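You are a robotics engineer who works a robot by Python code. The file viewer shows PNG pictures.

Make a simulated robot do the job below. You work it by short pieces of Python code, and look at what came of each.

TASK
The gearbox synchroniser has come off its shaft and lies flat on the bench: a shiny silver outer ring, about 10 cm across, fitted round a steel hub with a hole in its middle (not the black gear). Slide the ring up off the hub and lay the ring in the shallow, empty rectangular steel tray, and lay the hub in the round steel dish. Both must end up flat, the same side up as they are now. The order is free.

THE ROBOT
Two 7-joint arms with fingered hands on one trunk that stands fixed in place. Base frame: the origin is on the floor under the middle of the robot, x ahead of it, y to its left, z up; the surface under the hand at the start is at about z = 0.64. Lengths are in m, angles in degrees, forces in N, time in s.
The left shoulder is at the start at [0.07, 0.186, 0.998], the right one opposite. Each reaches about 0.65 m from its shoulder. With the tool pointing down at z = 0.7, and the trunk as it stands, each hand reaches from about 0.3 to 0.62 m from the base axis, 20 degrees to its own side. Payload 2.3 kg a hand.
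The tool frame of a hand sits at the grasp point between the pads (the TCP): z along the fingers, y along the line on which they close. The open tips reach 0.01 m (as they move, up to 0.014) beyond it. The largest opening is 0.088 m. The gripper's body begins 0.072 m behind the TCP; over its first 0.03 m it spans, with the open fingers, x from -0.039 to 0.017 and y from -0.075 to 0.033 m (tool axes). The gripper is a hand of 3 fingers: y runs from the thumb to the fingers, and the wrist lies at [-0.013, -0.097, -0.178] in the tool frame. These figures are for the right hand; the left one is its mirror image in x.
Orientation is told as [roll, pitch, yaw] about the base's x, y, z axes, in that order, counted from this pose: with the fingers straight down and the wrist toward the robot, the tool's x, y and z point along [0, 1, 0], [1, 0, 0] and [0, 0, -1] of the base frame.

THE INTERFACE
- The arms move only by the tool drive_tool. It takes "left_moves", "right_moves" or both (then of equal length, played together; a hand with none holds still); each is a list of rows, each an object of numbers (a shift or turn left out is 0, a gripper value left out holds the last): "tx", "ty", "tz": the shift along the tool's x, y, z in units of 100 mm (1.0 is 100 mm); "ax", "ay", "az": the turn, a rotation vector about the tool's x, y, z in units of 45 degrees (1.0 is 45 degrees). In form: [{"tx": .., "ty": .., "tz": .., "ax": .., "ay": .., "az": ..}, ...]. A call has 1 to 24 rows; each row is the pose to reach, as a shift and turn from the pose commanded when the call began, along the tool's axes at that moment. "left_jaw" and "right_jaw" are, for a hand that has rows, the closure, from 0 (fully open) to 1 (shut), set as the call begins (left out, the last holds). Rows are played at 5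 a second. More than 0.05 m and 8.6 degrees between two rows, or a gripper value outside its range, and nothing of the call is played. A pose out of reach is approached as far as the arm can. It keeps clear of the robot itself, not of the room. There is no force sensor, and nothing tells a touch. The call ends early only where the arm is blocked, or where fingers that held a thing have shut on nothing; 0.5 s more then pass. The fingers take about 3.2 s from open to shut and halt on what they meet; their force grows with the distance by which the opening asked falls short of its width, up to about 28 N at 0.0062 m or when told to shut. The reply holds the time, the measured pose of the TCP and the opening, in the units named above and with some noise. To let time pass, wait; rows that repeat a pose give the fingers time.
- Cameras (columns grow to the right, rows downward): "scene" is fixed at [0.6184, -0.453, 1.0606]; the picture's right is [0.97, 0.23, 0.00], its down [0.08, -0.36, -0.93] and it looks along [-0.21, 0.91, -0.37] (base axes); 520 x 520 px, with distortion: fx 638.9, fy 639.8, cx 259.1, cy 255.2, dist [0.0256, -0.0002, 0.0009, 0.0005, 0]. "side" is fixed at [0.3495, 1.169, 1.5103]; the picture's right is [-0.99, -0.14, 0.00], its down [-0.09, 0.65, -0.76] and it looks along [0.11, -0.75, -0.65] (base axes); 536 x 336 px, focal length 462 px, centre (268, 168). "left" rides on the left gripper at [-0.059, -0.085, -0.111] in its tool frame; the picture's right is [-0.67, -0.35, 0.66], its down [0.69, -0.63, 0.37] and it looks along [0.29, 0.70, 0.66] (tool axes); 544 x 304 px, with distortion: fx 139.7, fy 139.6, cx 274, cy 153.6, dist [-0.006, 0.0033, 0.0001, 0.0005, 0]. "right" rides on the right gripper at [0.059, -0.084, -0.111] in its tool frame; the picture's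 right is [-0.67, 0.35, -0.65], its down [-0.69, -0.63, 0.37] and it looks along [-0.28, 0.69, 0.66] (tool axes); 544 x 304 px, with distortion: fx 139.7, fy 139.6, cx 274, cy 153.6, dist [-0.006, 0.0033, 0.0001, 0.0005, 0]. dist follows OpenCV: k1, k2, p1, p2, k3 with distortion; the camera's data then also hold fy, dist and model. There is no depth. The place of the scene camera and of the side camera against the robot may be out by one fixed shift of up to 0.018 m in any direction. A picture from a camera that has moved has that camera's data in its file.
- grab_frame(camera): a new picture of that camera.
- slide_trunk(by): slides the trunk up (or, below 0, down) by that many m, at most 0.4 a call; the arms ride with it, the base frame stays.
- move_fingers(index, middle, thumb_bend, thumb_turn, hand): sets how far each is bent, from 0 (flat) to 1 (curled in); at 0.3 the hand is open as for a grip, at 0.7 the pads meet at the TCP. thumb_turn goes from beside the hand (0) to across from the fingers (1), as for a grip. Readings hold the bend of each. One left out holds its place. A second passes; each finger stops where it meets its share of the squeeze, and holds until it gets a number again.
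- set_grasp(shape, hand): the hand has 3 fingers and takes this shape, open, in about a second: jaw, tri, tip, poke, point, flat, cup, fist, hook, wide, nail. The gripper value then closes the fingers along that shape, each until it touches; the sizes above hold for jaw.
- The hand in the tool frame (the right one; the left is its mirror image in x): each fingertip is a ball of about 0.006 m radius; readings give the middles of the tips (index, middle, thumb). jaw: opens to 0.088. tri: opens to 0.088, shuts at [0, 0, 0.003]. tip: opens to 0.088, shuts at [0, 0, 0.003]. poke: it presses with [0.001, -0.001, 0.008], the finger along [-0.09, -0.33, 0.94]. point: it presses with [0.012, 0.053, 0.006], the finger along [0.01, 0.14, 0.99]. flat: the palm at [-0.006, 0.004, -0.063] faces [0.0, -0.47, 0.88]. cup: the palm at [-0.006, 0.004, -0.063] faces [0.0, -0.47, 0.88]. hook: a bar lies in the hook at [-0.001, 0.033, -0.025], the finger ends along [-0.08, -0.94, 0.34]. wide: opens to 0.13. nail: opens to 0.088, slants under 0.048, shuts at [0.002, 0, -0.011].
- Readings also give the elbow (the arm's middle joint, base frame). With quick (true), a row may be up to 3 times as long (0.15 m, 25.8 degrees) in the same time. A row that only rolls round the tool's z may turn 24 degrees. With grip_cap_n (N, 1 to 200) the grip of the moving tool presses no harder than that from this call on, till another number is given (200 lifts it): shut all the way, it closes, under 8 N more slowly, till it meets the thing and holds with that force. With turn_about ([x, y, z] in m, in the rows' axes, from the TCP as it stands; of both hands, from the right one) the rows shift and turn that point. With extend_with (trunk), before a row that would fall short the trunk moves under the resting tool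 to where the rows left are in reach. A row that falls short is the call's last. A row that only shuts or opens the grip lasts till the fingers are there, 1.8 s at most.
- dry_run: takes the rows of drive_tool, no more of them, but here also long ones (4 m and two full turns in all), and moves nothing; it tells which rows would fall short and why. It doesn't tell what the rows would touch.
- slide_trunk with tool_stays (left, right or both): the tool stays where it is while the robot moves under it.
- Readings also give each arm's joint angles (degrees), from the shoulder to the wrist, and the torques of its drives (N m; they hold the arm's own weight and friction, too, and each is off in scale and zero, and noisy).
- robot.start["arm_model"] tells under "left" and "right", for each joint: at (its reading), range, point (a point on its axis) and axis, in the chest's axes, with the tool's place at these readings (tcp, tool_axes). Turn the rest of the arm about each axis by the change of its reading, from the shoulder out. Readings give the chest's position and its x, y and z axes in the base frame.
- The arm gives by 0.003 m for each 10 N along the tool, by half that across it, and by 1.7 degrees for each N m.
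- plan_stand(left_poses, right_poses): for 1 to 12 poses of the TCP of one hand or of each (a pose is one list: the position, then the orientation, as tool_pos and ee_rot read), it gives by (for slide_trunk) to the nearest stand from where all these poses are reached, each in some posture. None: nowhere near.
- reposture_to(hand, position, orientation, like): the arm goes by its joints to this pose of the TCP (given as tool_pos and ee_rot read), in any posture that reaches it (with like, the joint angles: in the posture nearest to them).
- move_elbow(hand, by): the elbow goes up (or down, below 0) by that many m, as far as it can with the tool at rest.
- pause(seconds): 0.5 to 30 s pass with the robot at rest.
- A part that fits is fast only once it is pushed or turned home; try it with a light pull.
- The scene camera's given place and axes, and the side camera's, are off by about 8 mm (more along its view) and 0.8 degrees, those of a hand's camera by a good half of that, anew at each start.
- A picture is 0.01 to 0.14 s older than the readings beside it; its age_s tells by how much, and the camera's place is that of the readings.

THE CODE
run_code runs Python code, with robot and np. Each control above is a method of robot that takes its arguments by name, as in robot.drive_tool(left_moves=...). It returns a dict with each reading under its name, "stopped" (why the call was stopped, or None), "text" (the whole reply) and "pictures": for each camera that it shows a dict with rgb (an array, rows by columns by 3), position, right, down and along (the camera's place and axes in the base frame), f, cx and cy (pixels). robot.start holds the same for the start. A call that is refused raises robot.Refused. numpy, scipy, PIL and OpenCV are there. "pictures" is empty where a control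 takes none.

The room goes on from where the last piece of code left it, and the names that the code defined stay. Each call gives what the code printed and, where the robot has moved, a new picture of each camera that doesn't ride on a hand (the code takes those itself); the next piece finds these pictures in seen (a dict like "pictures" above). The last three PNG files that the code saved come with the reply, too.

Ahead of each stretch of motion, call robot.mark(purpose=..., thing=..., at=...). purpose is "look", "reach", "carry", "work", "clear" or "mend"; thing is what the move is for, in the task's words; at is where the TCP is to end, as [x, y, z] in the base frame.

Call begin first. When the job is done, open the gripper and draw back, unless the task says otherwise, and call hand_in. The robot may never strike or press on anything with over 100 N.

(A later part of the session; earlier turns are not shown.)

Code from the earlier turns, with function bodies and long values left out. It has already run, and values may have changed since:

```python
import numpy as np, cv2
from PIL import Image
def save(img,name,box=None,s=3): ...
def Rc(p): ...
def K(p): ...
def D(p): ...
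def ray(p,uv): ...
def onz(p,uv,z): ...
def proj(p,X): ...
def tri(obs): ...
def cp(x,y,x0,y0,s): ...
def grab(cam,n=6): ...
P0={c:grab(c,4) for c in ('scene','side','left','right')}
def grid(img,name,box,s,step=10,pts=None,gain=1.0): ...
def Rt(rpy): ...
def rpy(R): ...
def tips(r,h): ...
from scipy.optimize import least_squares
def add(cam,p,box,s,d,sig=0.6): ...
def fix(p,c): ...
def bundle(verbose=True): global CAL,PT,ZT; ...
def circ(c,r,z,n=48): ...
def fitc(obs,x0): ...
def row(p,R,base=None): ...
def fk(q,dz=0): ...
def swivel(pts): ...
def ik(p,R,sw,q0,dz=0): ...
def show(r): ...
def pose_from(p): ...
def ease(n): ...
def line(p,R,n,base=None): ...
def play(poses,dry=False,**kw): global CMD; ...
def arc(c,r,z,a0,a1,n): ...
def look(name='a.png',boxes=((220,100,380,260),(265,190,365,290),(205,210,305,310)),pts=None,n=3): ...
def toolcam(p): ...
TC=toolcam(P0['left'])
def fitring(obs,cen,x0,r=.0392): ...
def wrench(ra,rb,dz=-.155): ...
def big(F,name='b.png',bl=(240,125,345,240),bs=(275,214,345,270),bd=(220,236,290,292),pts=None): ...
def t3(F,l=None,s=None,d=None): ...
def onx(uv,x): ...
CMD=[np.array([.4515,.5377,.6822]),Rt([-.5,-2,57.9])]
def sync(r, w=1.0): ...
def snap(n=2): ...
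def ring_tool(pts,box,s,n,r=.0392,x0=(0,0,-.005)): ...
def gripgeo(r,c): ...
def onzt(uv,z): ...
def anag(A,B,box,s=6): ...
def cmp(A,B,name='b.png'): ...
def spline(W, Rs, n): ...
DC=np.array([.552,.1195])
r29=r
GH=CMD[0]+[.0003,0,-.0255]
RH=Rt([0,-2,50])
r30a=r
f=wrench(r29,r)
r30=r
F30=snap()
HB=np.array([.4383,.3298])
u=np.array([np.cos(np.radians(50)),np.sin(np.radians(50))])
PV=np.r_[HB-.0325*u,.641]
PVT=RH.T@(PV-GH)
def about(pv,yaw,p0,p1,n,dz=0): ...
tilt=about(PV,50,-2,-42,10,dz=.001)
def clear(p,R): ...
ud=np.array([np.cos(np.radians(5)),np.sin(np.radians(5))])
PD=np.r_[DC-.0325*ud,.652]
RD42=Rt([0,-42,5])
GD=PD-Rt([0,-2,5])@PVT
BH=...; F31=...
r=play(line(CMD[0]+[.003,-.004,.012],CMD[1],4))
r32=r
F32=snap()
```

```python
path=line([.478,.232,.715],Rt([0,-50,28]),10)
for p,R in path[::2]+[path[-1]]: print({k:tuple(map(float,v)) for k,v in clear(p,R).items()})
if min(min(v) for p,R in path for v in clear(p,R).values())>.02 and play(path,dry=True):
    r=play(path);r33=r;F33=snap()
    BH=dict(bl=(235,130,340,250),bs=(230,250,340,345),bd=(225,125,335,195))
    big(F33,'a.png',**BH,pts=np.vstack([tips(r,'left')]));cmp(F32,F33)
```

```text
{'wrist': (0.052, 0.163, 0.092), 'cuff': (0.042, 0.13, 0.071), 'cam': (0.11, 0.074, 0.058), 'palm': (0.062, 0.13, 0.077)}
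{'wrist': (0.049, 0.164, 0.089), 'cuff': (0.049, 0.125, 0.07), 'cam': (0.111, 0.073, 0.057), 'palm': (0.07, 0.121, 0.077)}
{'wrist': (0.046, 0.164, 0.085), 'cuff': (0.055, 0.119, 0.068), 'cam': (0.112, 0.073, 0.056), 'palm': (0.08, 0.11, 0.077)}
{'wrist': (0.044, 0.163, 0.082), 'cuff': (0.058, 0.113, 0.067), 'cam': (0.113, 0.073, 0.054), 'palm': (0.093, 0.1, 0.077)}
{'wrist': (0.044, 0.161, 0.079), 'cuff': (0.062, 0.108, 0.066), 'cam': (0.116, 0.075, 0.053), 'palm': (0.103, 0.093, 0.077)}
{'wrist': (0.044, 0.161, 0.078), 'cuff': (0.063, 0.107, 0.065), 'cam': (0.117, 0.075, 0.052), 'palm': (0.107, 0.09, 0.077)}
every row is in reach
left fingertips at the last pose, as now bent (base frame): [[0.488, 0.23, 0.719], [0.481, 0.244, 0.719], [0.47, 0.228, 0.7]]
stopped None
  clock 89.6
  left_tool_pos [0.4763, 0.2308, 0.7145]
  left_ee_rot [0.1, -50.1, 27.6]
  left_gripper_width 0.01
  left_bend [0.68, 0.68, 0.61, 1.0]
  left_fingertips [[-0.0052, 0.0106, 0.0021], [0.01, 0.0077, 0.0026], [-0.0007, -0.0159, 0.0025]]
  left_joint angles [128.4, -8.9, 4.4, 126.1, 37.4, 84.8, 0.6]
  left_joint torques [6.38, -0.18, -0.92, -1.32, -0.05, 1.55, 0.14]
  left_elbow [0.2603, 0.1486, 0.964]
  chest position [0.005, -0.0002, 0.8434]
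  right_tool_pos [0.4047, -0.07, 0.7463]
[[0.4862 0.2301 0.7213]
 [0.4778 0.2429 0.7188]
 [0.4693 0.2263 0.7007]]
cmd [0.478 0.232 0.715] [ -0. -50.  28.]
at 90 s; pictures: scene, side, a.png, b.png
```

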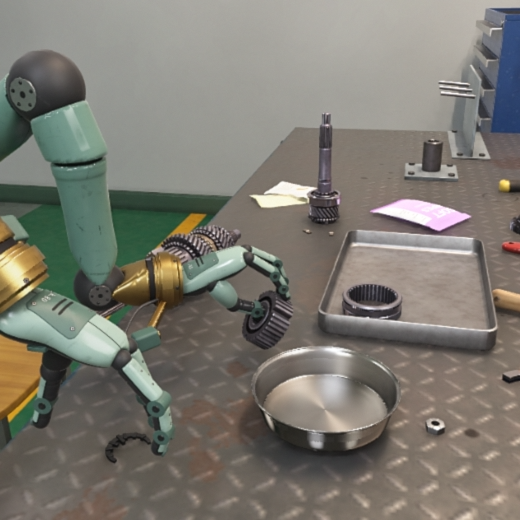

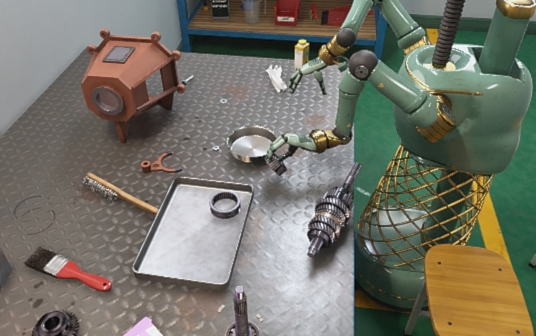

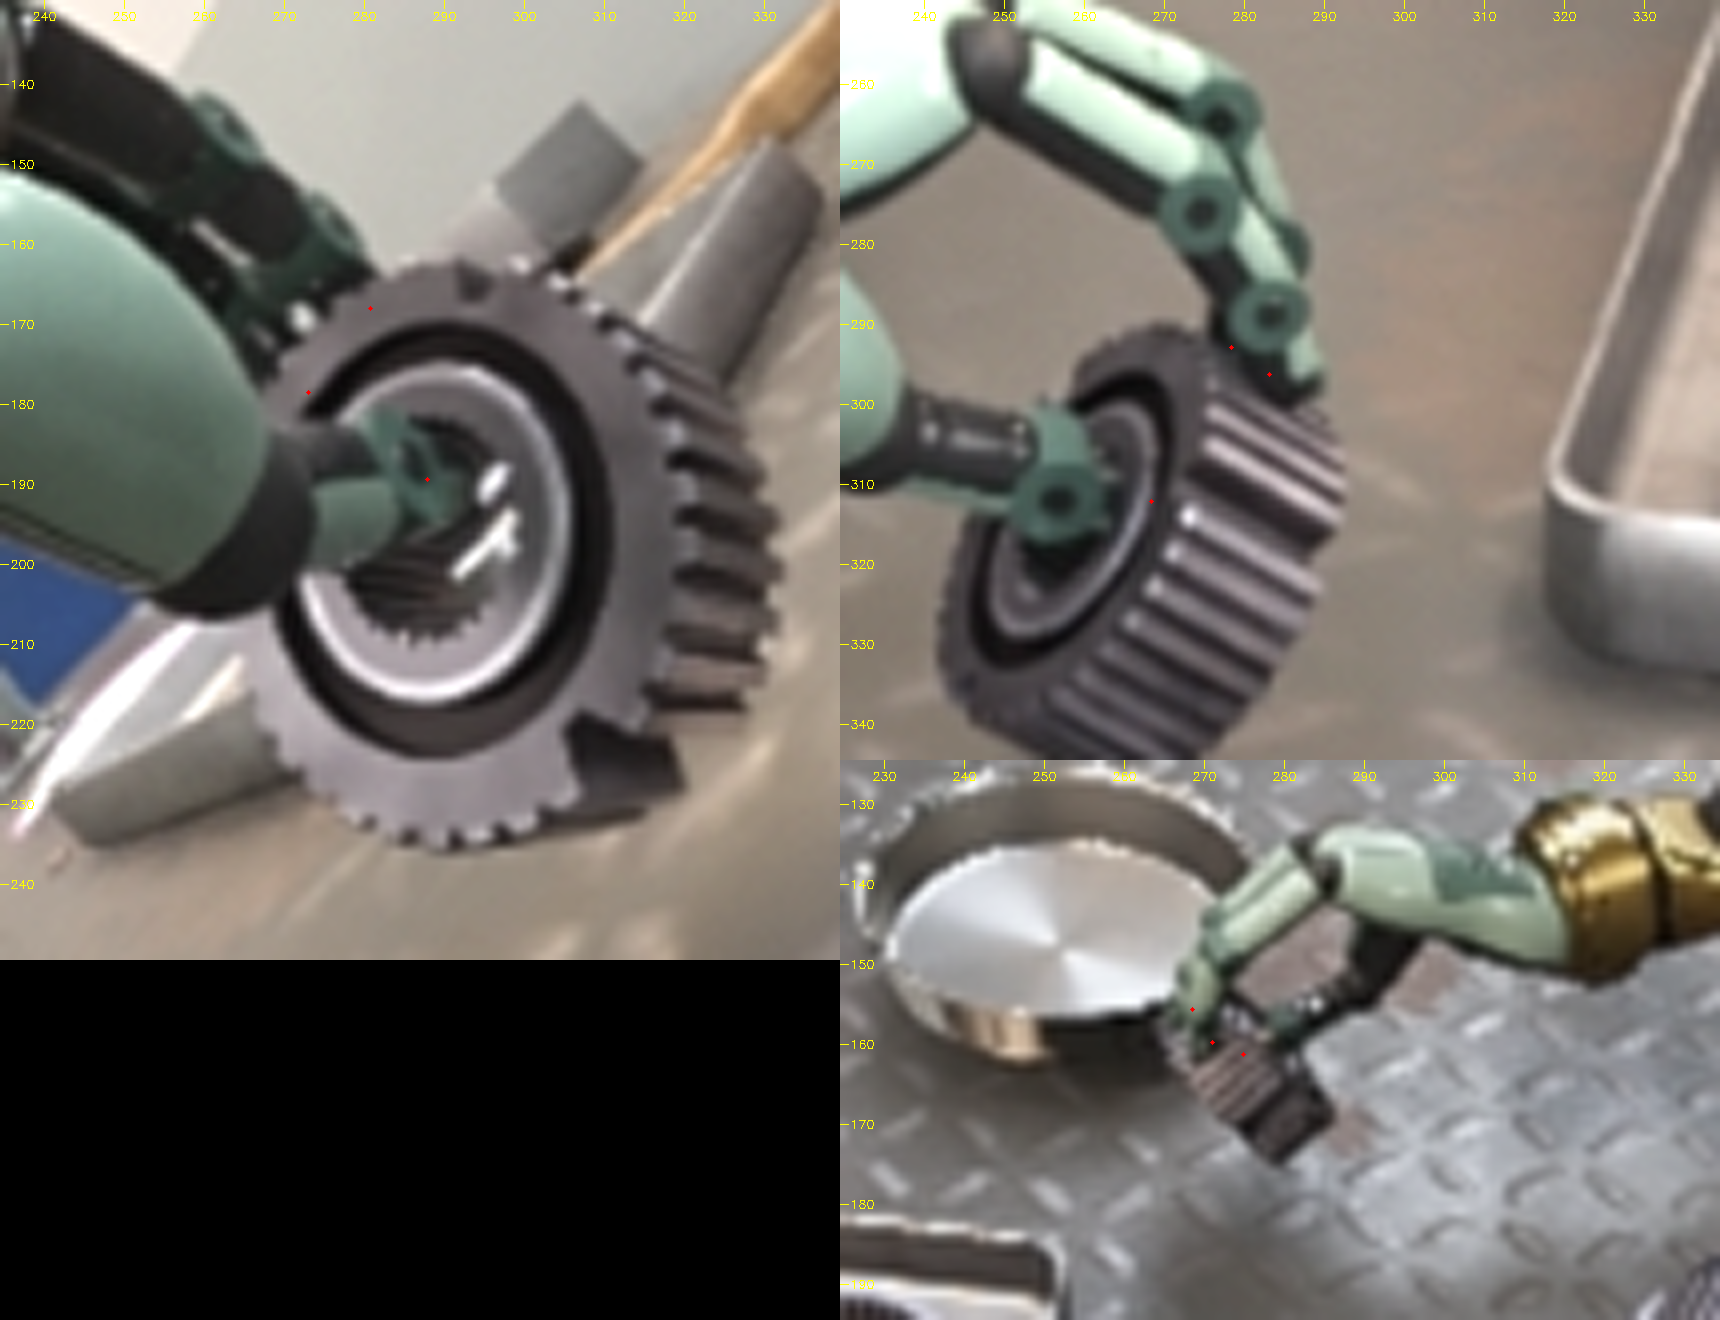

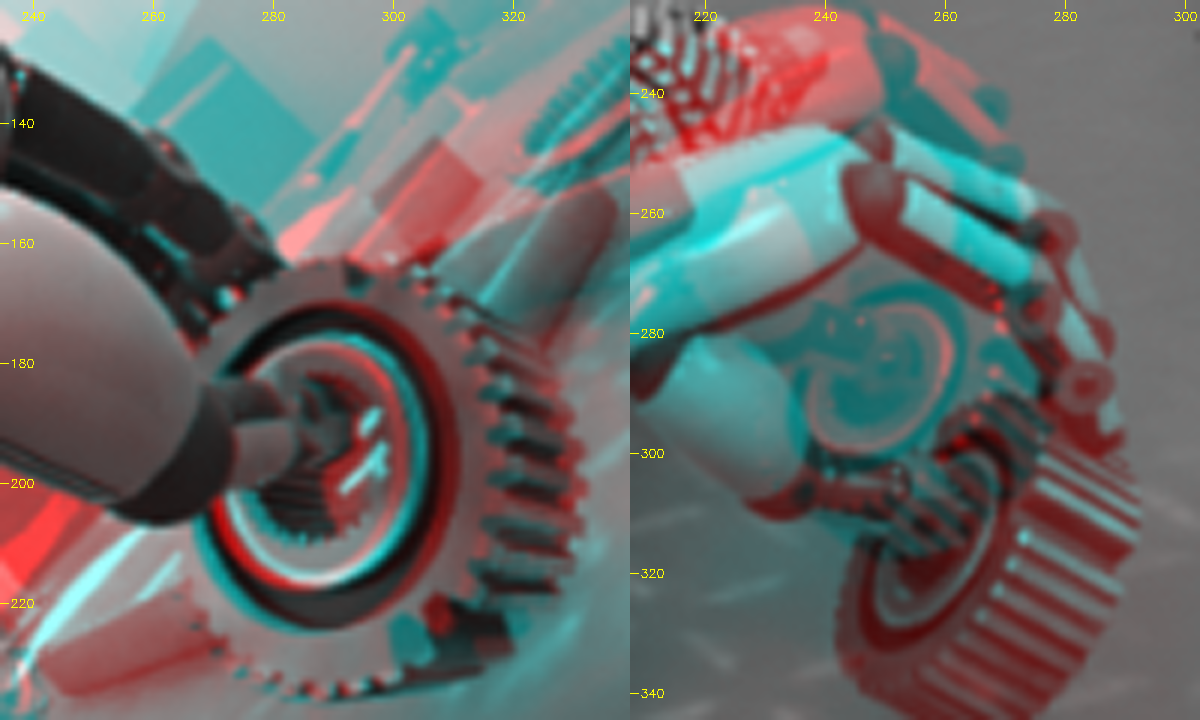

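```python
def hubfit(lp,sp,F,r,bs):
    # bright chamfer ring of the boss, seen by hand camera (tool frame) and scene camera
    R=Rt(r['left_ee_rot']);p=np.array(r['left_tool_pos'])
    rays=[(TC['position'],ray(TC,cp(*a,235,130,8))) for a in lp]
    rs=[(R.T@(F['scene']['position']-p),R.T@ray(F['scene'],cp(a[0]-840,a[1],*bs,8))) for a in sp]
    def res(x):
        c=x[:3];n=np.array([x[3],x[4],-1]);n/=np.linalg.norm(n);o=[]
        for k,(O,d) in enumerate(rays+rs):
            if k>=len(rays): O=O+x[5:8]
            X=O+d*((c-O)@n)/(d@n);o.append((np.linalg.norm(X-c)-RBOSS)*1000*(abs(d@n)**.5)/.3)
        return np.r_[o,x[5:8]/.0012]
    s=least_squares(res,[0,-.022,-.008,0,-.1,0,0,0],x_scale=.001);x=s.x;n=np.array([x[3],x[4],-1]);n/=np.linalg.norm(n)
    print('c',x[:3],'tilt',np.degrees(np.arctan(x[3:5])),'depth of tips',-(np.array(r['left_fingertips'])-x[:3])@n,'cost',round(s.cost,1))
    return x[:3],n
RBOSS=.0183
hubfit([(420,352),(500,388),(540,490),(505,620),(405,681),(320,650),(290,590),(340,378)],[(1112,355),(1336,355),(1222,403),(1150,390),(1300,388)],F30,r30,(215,255))
hubfit([(425,374),(500,410),(540,515),(505,640),(403,704),(320,668),(288,600),(340,408)],[(1228,203),(1290,262),(1250,350),(1155,403),(1100,345),(1115,385),(1275,225)],F32,r32,(205,250))
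c33,n33=hubfit([(440,366),(520,400),(566,505),(530,635),(425,696),(335,655),(303,585),(350,405)],[(1125,404),(1152,450),(1125,540),(1070,610),(1020,636),(988,590),(1000,535)],F33,r33,(230,250))
R=Rt(r33['left_ee_rot']);dn=R.T@[0,0,-1];e=dn-n33*(dn@n33);e/=np.linalg.norm(e)
LOW=c33-n33*.0245+e*.0325;print(LOW,np.array(r33['left_tool_pos'])+R@LOW,'tilt',np.degrees(np.arccos((R@n33)[2])))
```

```text
c [-0.0034 -0.0256 -0.0122] tilt [-0.6117 -0.7981] depth of tips [0.0152 0.016  0.0144] cost 6.3
c [-0.0012 -0.0266 -0.0099] tilt [-0.3925 -0.1105] depth of tips [0.0129 0.0134 0.0121] cost 4.9
c [-0.0032 -0.0268 -0.0084] tilt [-0.8936 -2.1086] depth of tips [0.0119 0.0125 0.0114] cost 6.2
[-0.0033 -0.0583  0.0173] [0.4564 0.2167 0.6587] tilt 52.21532706237382
at 90 s; pictures: none, as the robot has not moved
```

```python
PVT=np.array([-.0005,-.056,.020])
YD=8;ud=np.array([np.cos(np.radians(YD)),np.sin(np.radians(YD))]);PD=np.r_[DC-.034*ud,.652]
R1=Rt([0,-53,26]);R2=Rt([0,-53,10]);R3=Rt([0,-51,YD])
E=PD+[0,0,.009]-R3@PVT;print(E)
path=spline([np.r_[CMD[0][:2]+[.008,-.012],.754],np.r_[E[:2]+[-.007,.011],.754],E],[R1,R2,R3],18)
m=min(min(v) for p,R in path for v in clear(p,R).values());print('clear',m)
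for p,R in path: 
    l=p+R@PVT;print(l,round(np.hypot(*(l[:2]-DC)),3))
if m>.018 and play(path,dry=True):
    r=play(path);r34=r;F34=snap()
    BD=dict(bl=(235,130,340,250),bs=(255,335,375,430),bd=(195,105,315,170))
    big(F34,'a.png',**BD,pts=np.vstack([tips(r,'left'),PD,PD+[0,0,.009]]));cmp(F33,F34)
```

```text
[0.5378 0.118  0.7171]
clear 0.045
[0.4606 0.2216 0.6633] 0.137
[0.4617 0.2208 0.6705] 0.136
[0.4635 0.2193 0.6801] 0.133
[0.4659 0.2168 0.6901] 0.13
[0.4691 0.2132 0.6967] 0.125
[0.4726 0.2078 0.6972] 0.119
[0.4776 0.1981 0.6972] 0.108
[0.484  0.1849 0.6972] 0.094
[0.4912 0.1698 0.6972] 0.079
[0.4985 0.1545 0.6972] 0.064
[0.5051 0.141  0.6972] 0.052
[0.5103 0.1308 0.6972] 0.043
[0.5137 0.1248 0.6972] 0.039
[0.5155 0.1208 0.6917] 0.036
[0.5169 0.1179 0.6819] 0.035
[0.5177 0.1161 0.6723] 0.034
[0.5181 0.1152 0.665 ] 0.034
[0.5183 0.1148 0.661 ] 0.034
every row is in reach
left fingertips at the last pose, as now bent (base frame): [[0.546, 0.114, 0.721], [0.543, 0.128, 0.72], [0.529, 0.115, 0.702]]
stopped None
  clock 93.5
  left_tool_pos [0.5371, 0.1173, 0.7162]
  left_ee_rot [0.0, -51.2, 8.0]
  left_gripper_width 0.0102
  left_bend [0.68, 0.66, 0.6, 1.0]
  left_fingertips [[-0.0032, 0.0096, 0.0026], [0.0075, 0.0105, 0.0028], [0.0028, -0.0152, 0.0013]]
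  left_joint angles [124.2, -9.3, 14.1, 109.8, 24.1, 78.4, -11.7]
  left_joint torques [7.9, 0.68, 0.04, -2.3, -0.21, 1.48, 0.09]
  left_elbow [0.2707, 0.1416, 0.9523]
  chest position [0.0054, -0.0005, 0.8434]
  right_tool_pos [0.405, -0.0703, 0.746]
[[0.5455 0.1153 0.7221]
 [0.5447 0.1259 0.7226]
 [0.5283 0.1189 0.7035]]
cmd [0.5378 0.118  0.7171] [  0. -51.   8.]
at 94 s; pictures: scene, side, a.png, b.png
```

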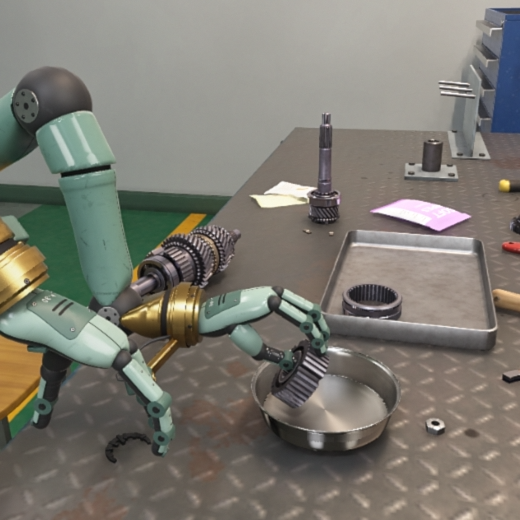

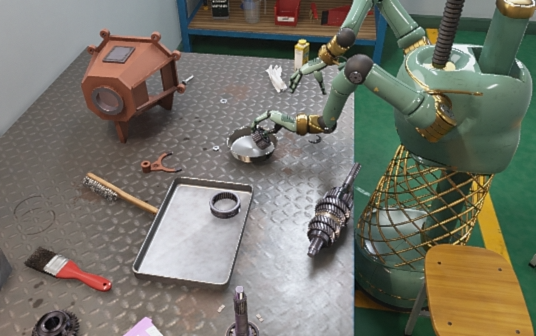

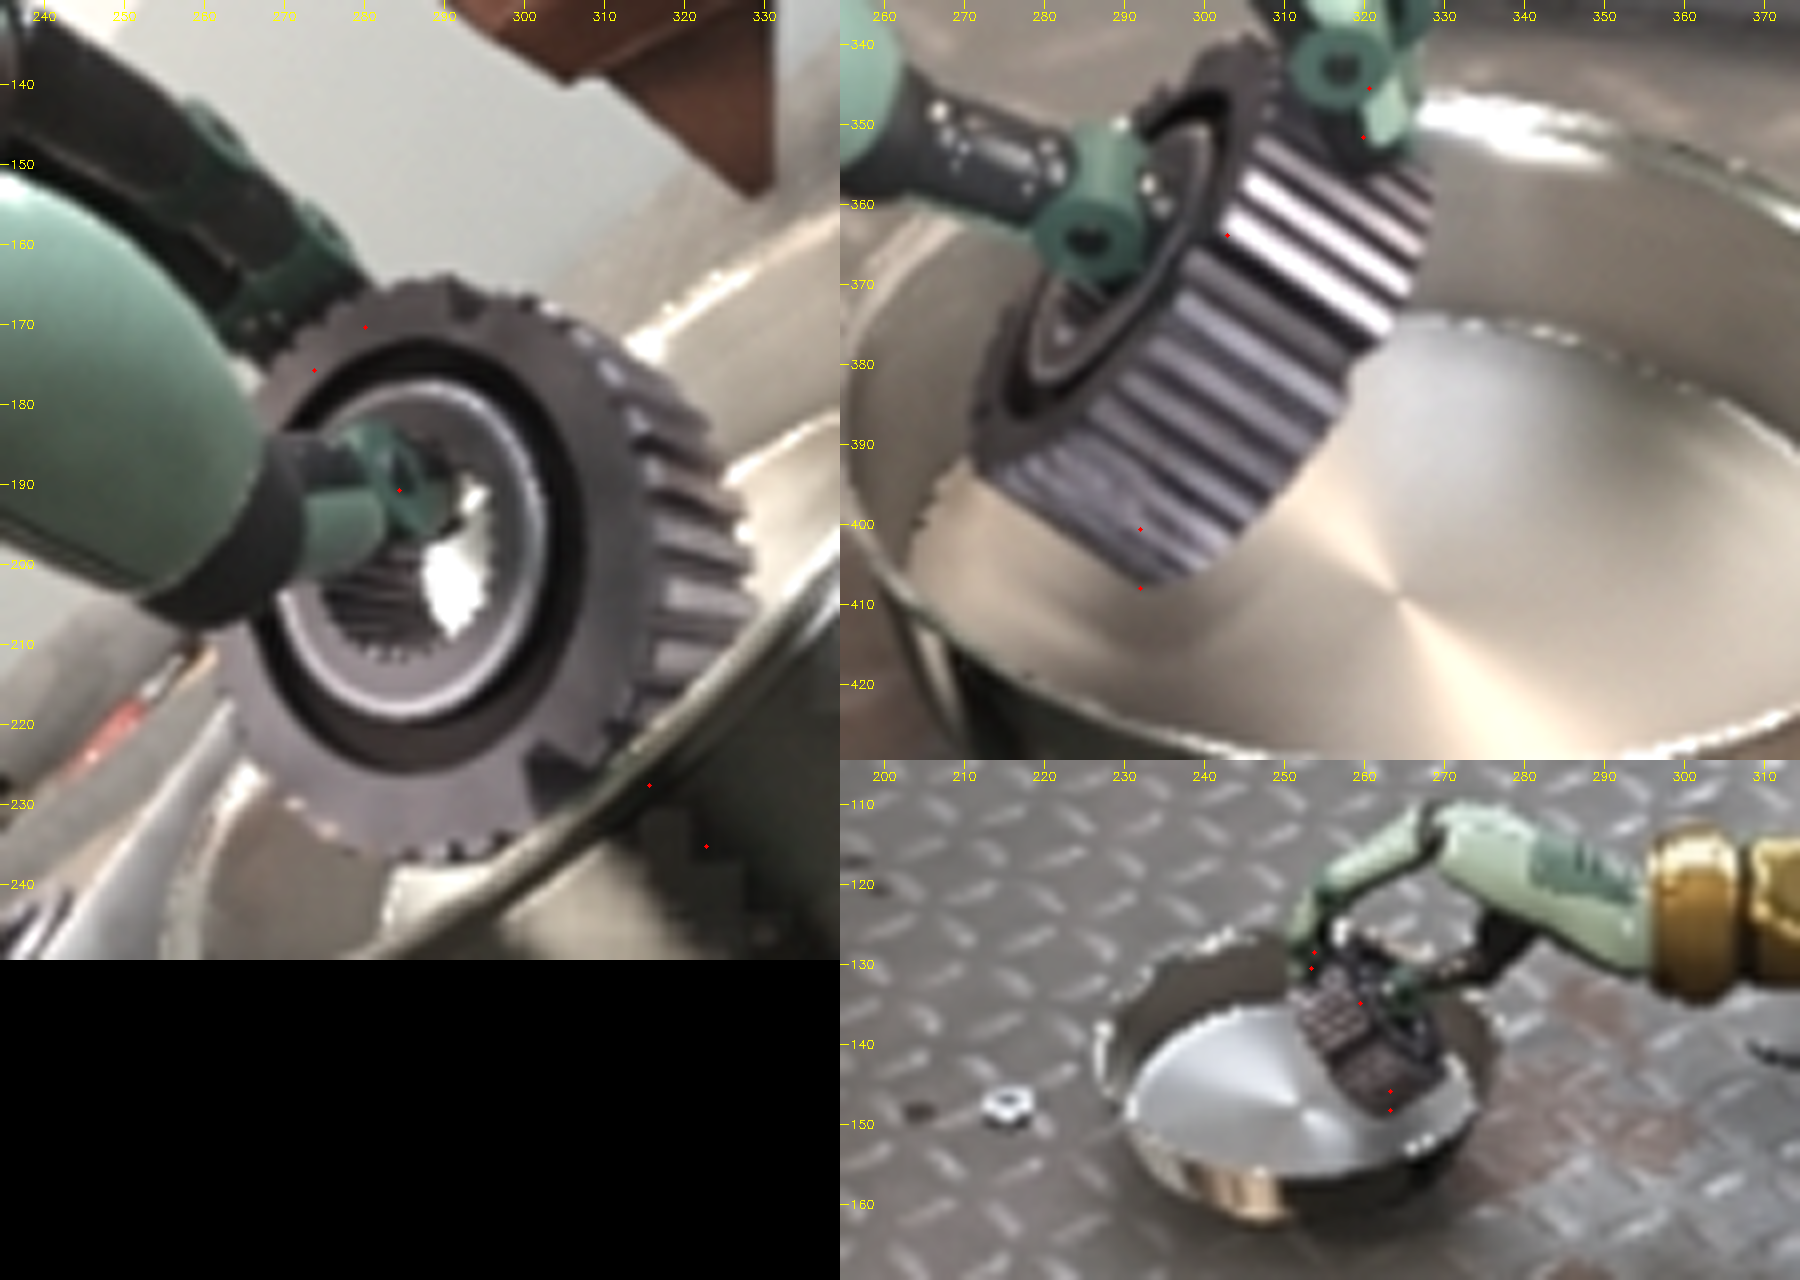

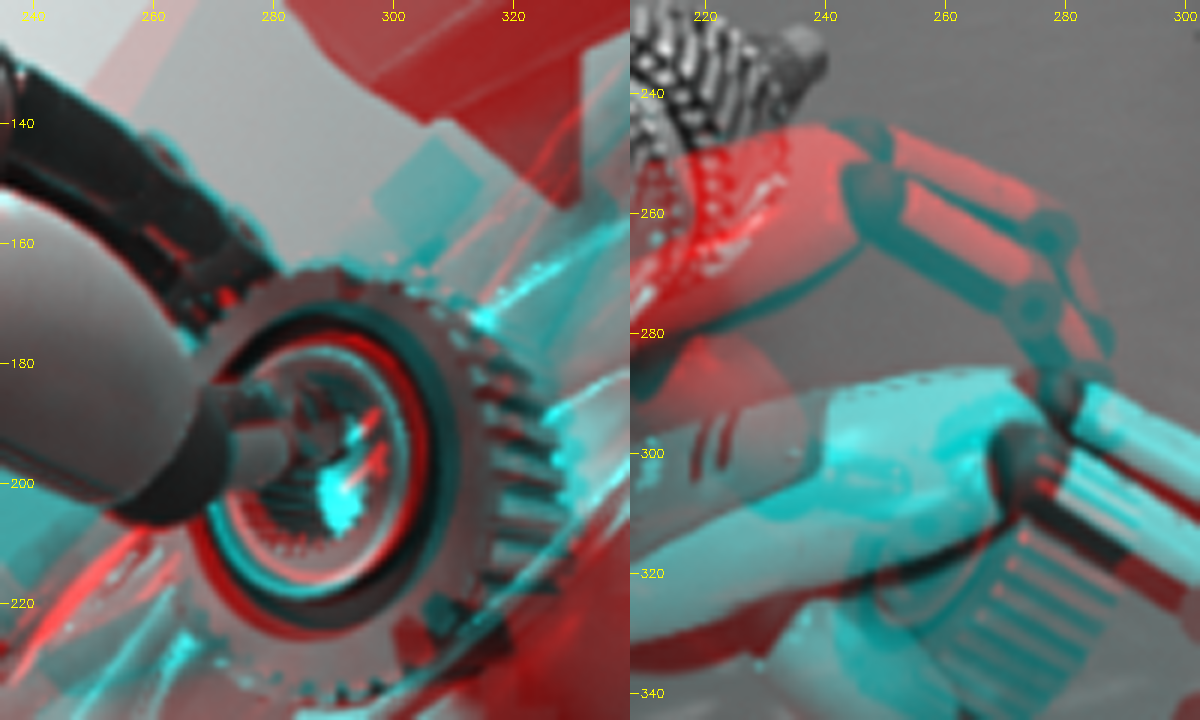

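```python
pv=PD+[0,0,-.0015]
r=play(line(pv-R3@PVT,R3,3));r35=r
f=wrench(r34,r35);print('force change',f)
if r['stopped'] is None and r['left_joint torques'][5]<1.15:
    down=about(pv,YD,-51,-3,12,dz=-.0015)
    if play(down,dry=True):
        r=play(down)
r36=r;F36=snap()
BD=dict(bl=(235,130,340,250),bs=(265,335,385,440),bd=(195,105,315,170))
big(F36,'a.png',**BD,pts=np.vstack([tips(r,'left')]))
```

```text
stopped None
  clock 94.6
  left_tool_pos [0.5382, 0.1165, 0.706]
  left_ee_rot [0.1, -51.1, 7.9]
  left_gripper_width 0.0102
  left_bend [0.64, 0.64, 0.61, 1.0]
  left_fingertips [[-0.0027, 0.0115, 0.004], [0.0094, 0.0121, 0.0041], [0.0017, -0.0138, 0.002]]
  left_joint angles [121.8, -9.5, 13.5, 108.7, 23.7, 79.3, -11.2]
  left_joint torques [5.08, 0.75, 0.73, -0.14, -0.11, 0.03, 0.02]
  left_elbow [0.2725, 0.1422, 0.9423]
  chest position [0.0035, 0.0003, 0.8427]
  right_tool_pos [0.4048, -0.0704, 0.746]
[[0.5488 0.1153 0.7124]
 [0.5476 0.1273 0.7129]
 [0.5309 0.1172 0.694 ]]
cmd [0.5378 0.118  0.7066] [ -0. -51.   8.]
force change [2.927  0.1692 5.5171]
every row is in reach
left fingertips at the last pose, as now bent (base frame): [[0.584, 0.121, 0.668], [0.583, 0.133, 0.667], [0.558, 0.122, 0.667]]
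stopped None
  clock 98.3
  left_tool_pos [0.5724, 0.1233, 0.6701]
  left_ee_rot [0.2, -3.2, 8.1]
  left_gripper_width 0.0103
  left_bend [0.64, 0.66, 0.61, 1.0]
  left_fingertips [[-0.0059, 0.0118, 0.0055], [0.0089, 0.0108, 0.0034], [-0.0021, -0.0143, 0.0023]]
  left_joint angles [119.6, 1.9, 22.2, 65.1, 113.7, 29.5, -117.2]
  left_joint torques [7.11, 0.17, 0.86, -1.96, -0.11, -0.12, 0.01]
  left_elbow [0.2791, 0.1843, 0.9374]
  chest position [0.0049, -0.0005, 0.8426]
  right_tool_pos [0.4049, -0.0703, 0.7461]
[[0.5852 0.1192 0.6652]
 [0.582  0.1337 0.6673]
 [0.5587 0.1192 0.667 ]]
cmd [0.5726 0.1229 0.6719] [-0. -3.  8.]
at 98 s; pictures: scene, side, a.png
```

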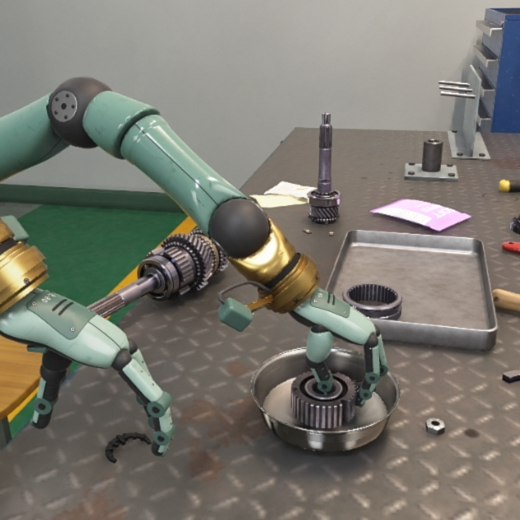

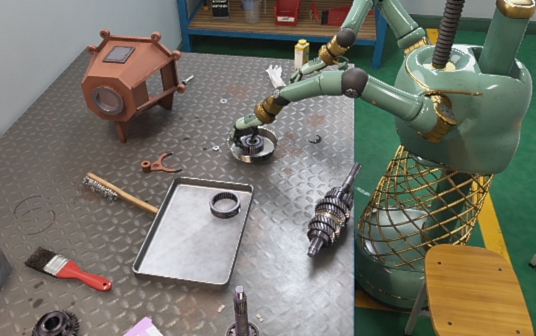

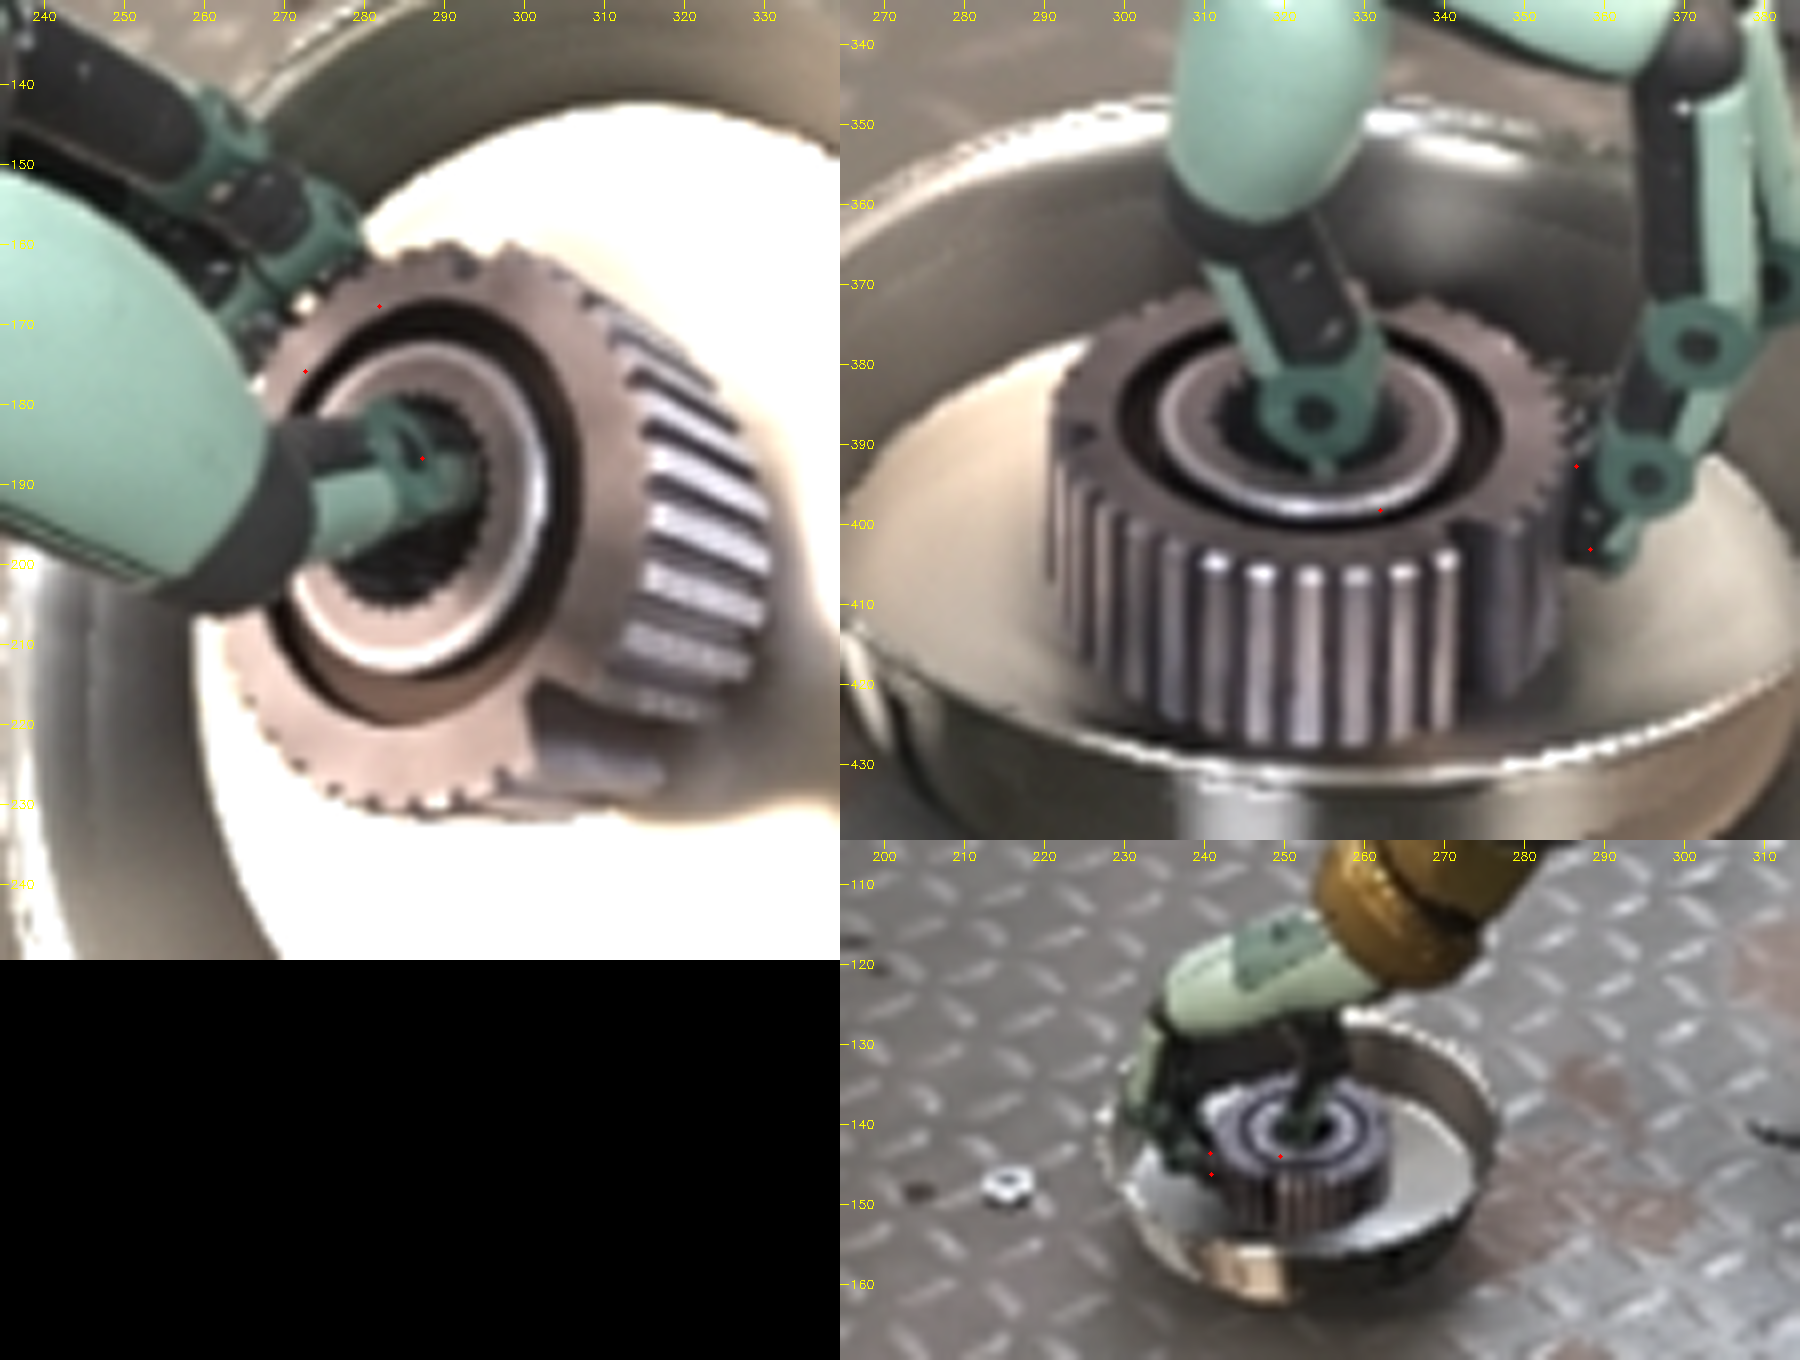

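```python
END=np.array([.50,.17,.79])
robot.mark(purpose='clear',thing='steel hub',at=[float(a) for a in END])
r=play([(CMD[0],CMD[1])],left_jaw=.77)
if r['left_gripper_width']>.026:
    path=spline([CMD[0]+[0,0,.028],CMD[0]+[-.008,.005,.06],END],[CMD[1],CMD[1],Rt([0,-3,15])],10)
    if play(path,dry=True): r=play(path)
r37=r;F37=snap(4)
sc,sd=F37['scene'],F37['side']
Image.fromarray(np.hstack([grid(sc['rgb'],None,(240,265,420,460),5,20),grid(sd['rgb'],None,(190,110,295,232),8,20)[:975]])).save('a.png')
a=anag(P0['side'],sd,(0,0,536,336),2);b=anag(P0['scene'],sc,(60,100,520,436),2)
Image.fromarray(np.hstack([a,b])).save('b.png')
```

```text
stopped None
  clock 99.8
  left_tool_pos [0.5718, 0.1213, 0.6705]
  left_ee_rot [0.3, -3.0, 8.0]
  left_gripper_width 0.0282
  left_bend [0.57, 0.56, 0.58, 1.0]
  left_fingertips [[-0.0054, 0.0213, 0.0029], [0.0095, 0.0209, 0.0043], [-0.0001, -0.0217, 0.0027]]
  left_joint angles [119.5, 1.7, 22.1, 65.2, 113.7, 29.5, -117.0]
  left_joint torques [6.35, 0.21, 0.54, -1.82, -0.14, -0.01, 0.0]
  left_elbow [0.2801, 0.1847, 0.937]
  chest position [0.0045, -0.0006, 0.8426]
  right_tool_pos [0.4047, -0.0705, 0.7462]
[[0.5938 0.1189 0.6687]
 [0.5914 0.1337 0.6673]
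 [0.5505 0.1182 0.6667]]
cmd [0.5726 0.1229 0.6719] [-0. -3.  8.]
every row is in reach
left fingertips at the last pose, as now bent (base frame): [[0.521, 0.17, 0.787], [0.517, 0.183, 0.786], [0.479, 0.164, 0.784]]
stopped None
  clock 102.7
  left_tool_pos [0.4983, 0.1692, 0.7883]
  left_ee_rot [0.3, -3.1, 14.6]
  left_gripper_width 0.0311
  left_bend [0.57, 0.56, 0.54, 1.0]
  left_fingertips [[-0.0054, 0.0213, 0.0029], [0.0095, 0.0209, 0.0043], [-0.0005, -0.0219, 0.0023]]
  left_joint angles [150.2, 13.0, 22.7, 90.9, 116.7, 40.3, -116.2]
  left_joint torques [4.72, 0.13, 1.23, -2.29, -0.17, -0.16, 0.0]
  left_elbow [0.1993, 0.226, 1.03]
  chest position [0.0036, 0.0014, 0.8425]
  right_tool_pos [0.4047, -0.07, 0.7462]
[[0.5204 0.1694 0.7865]
 [0.5163 0.1837 0.7852]
 [0.4774 0.1632 0.7848]]
cmd [0.5  0.17 0.79] [ 0. -3. 15.]
at 103 s; pictures: scene, side, a.png, b.png
```

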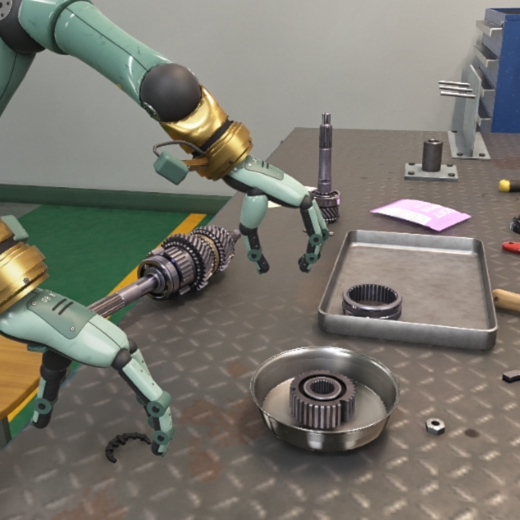

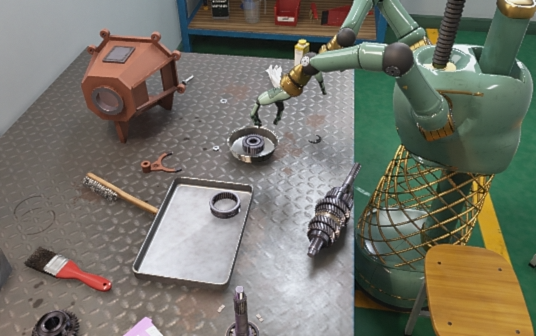

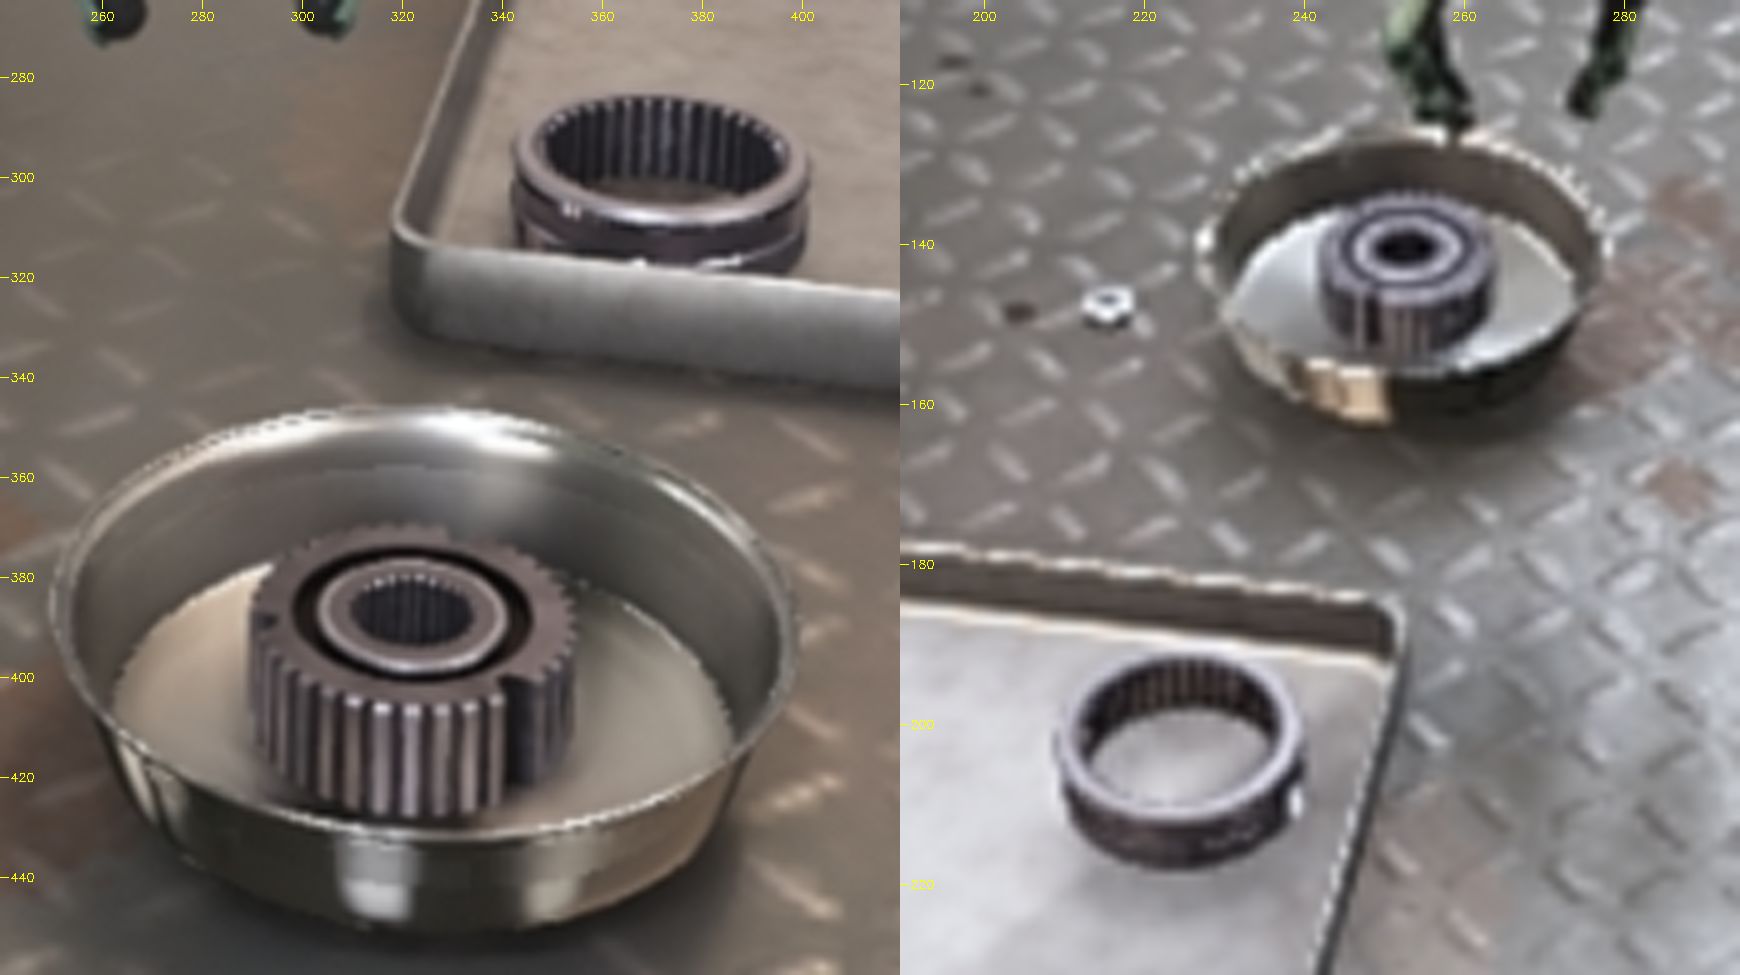

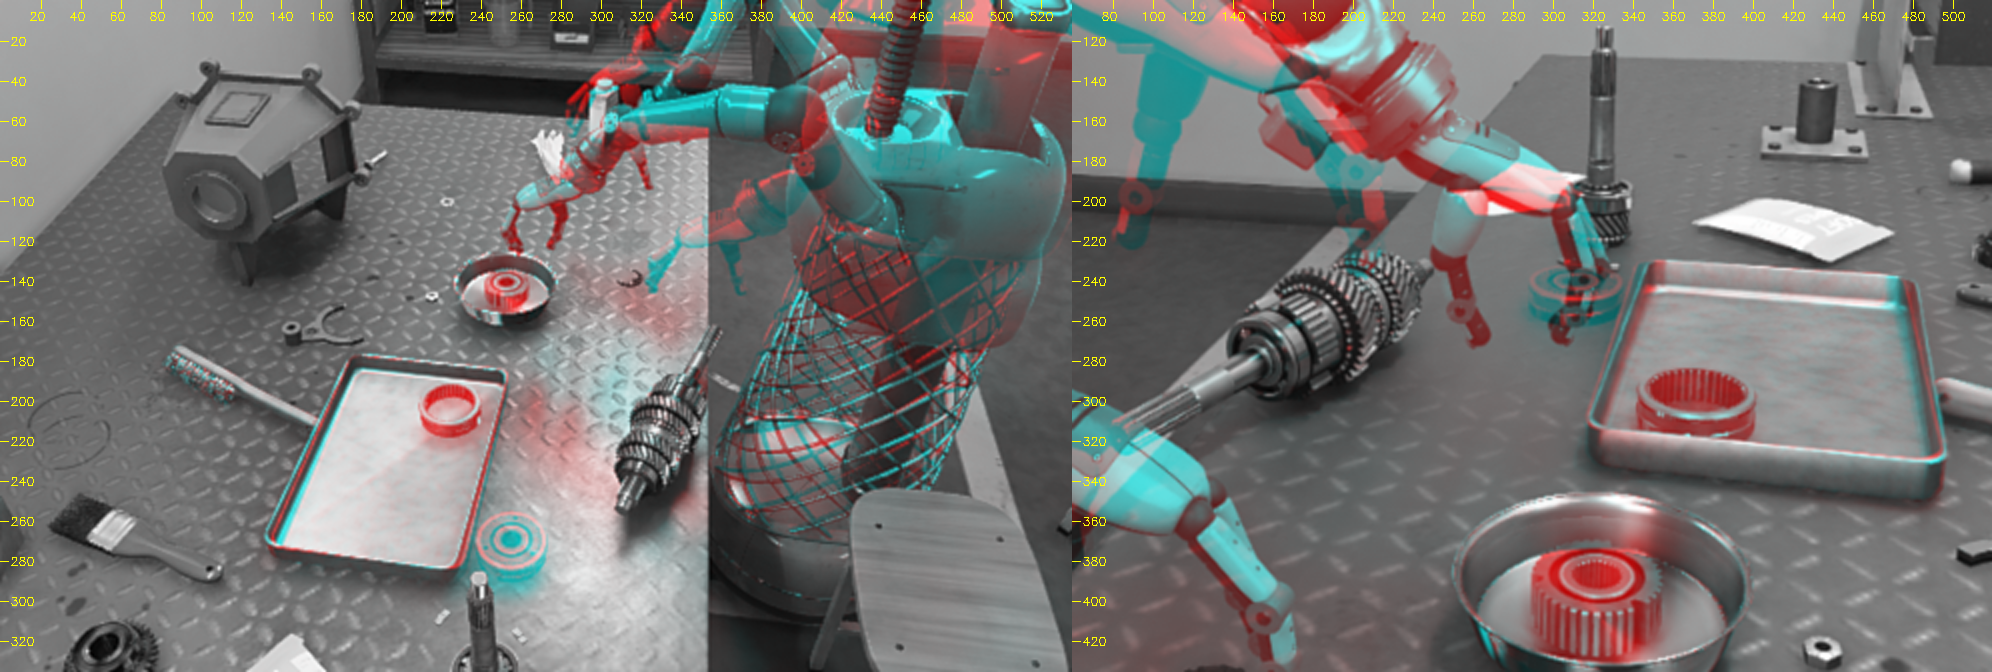

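```python
END=np.array([.46,.20,.82])
robot.mark(purpose='clear',thing='steel hub',at=[float(a) for a in END])
path=line(END,CMD[1],8)
if play(path,dry=True): r=play(path,left_jaw=.3)
F38=snap(2);sc,sd=F38['scene'],F38['side']
print('hub top',tri([(sc,cp(412,611,240,265,5)),(sd,cp(1407-900,248,190,110,8))]))
print('ring top',tri([(sc,cp(661,157,240,265,5)),(sd,cp(1180-900,737,190,110,8))]))
```

```text
every row is in reach
left fingertips at the last pose, as now bent (base frame): [[0.481, 0.2, 0.817], [0.477, 0.213, 0.816], [0.438, 0.194, 0.815]]
stopped None
  clock 104.6
  left_tool_pos [0.4596, 0.1999, 0.8178]
  left_ee_rot [0.1, -3.2, 14.7]
  left_gripper_width 0.0898
  left_bend [0.29, 0.29, 0.29, 0.97]
  left_fingertips [[-0.0054, 0.0507, 0.0021], [0.0094, 0.051, 0.0015], [-0.0002, -0.0523, 0.0014]]
  left_joint angles [162.4, 19.8, 19.7, 100.6, 118.0, 42.5, -120.7]
  left_joint torques [3.78, -1.02, 1.51, -2.43, -0.1, -0.13, -0.01]
  left_elbow [0.1562, 0.2544, 1.0465]
  chest position [0.0031, 0.0018, 0.8428]
  right_tool_pos [0.4045, -0.0697, 0.7463]
[[0.51   0.2076 0.8185]
 [0.5065 0.2219 0.8192]
 [0.4092 0.1865 0.8135]]
cmd [0.46 0.2  0.82] [ 0. -3. 15.]
hub top (array([0.5484, 0.1179, 0.6801]), [np.float64(0.0001670197595378614), np.float64(0.00016701975953803606)])
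ring top (array([0.5815, 0.364 , 0.6673]), [np.float64(0.0004459703682511315), np.float64(0.0004459703682511269)])
at 105 s; pictures: scene, side
```

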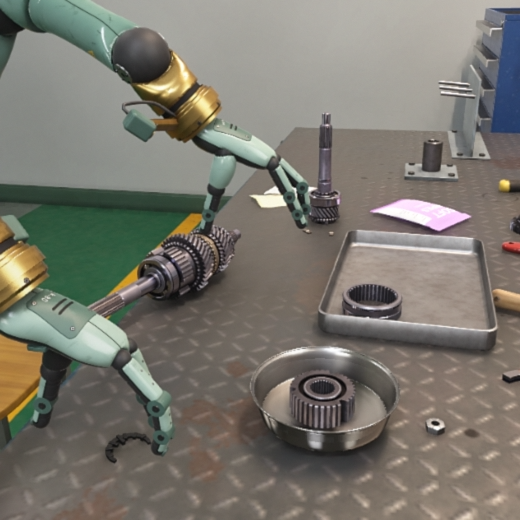

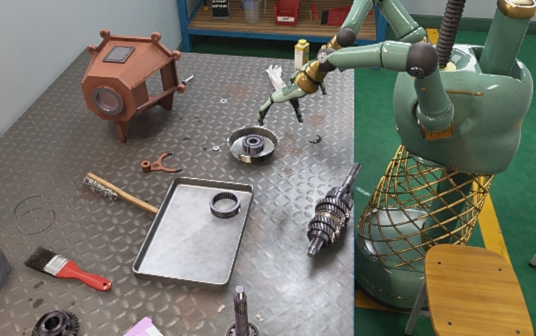

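Request:
hand_in()

```text
Handed in.
```

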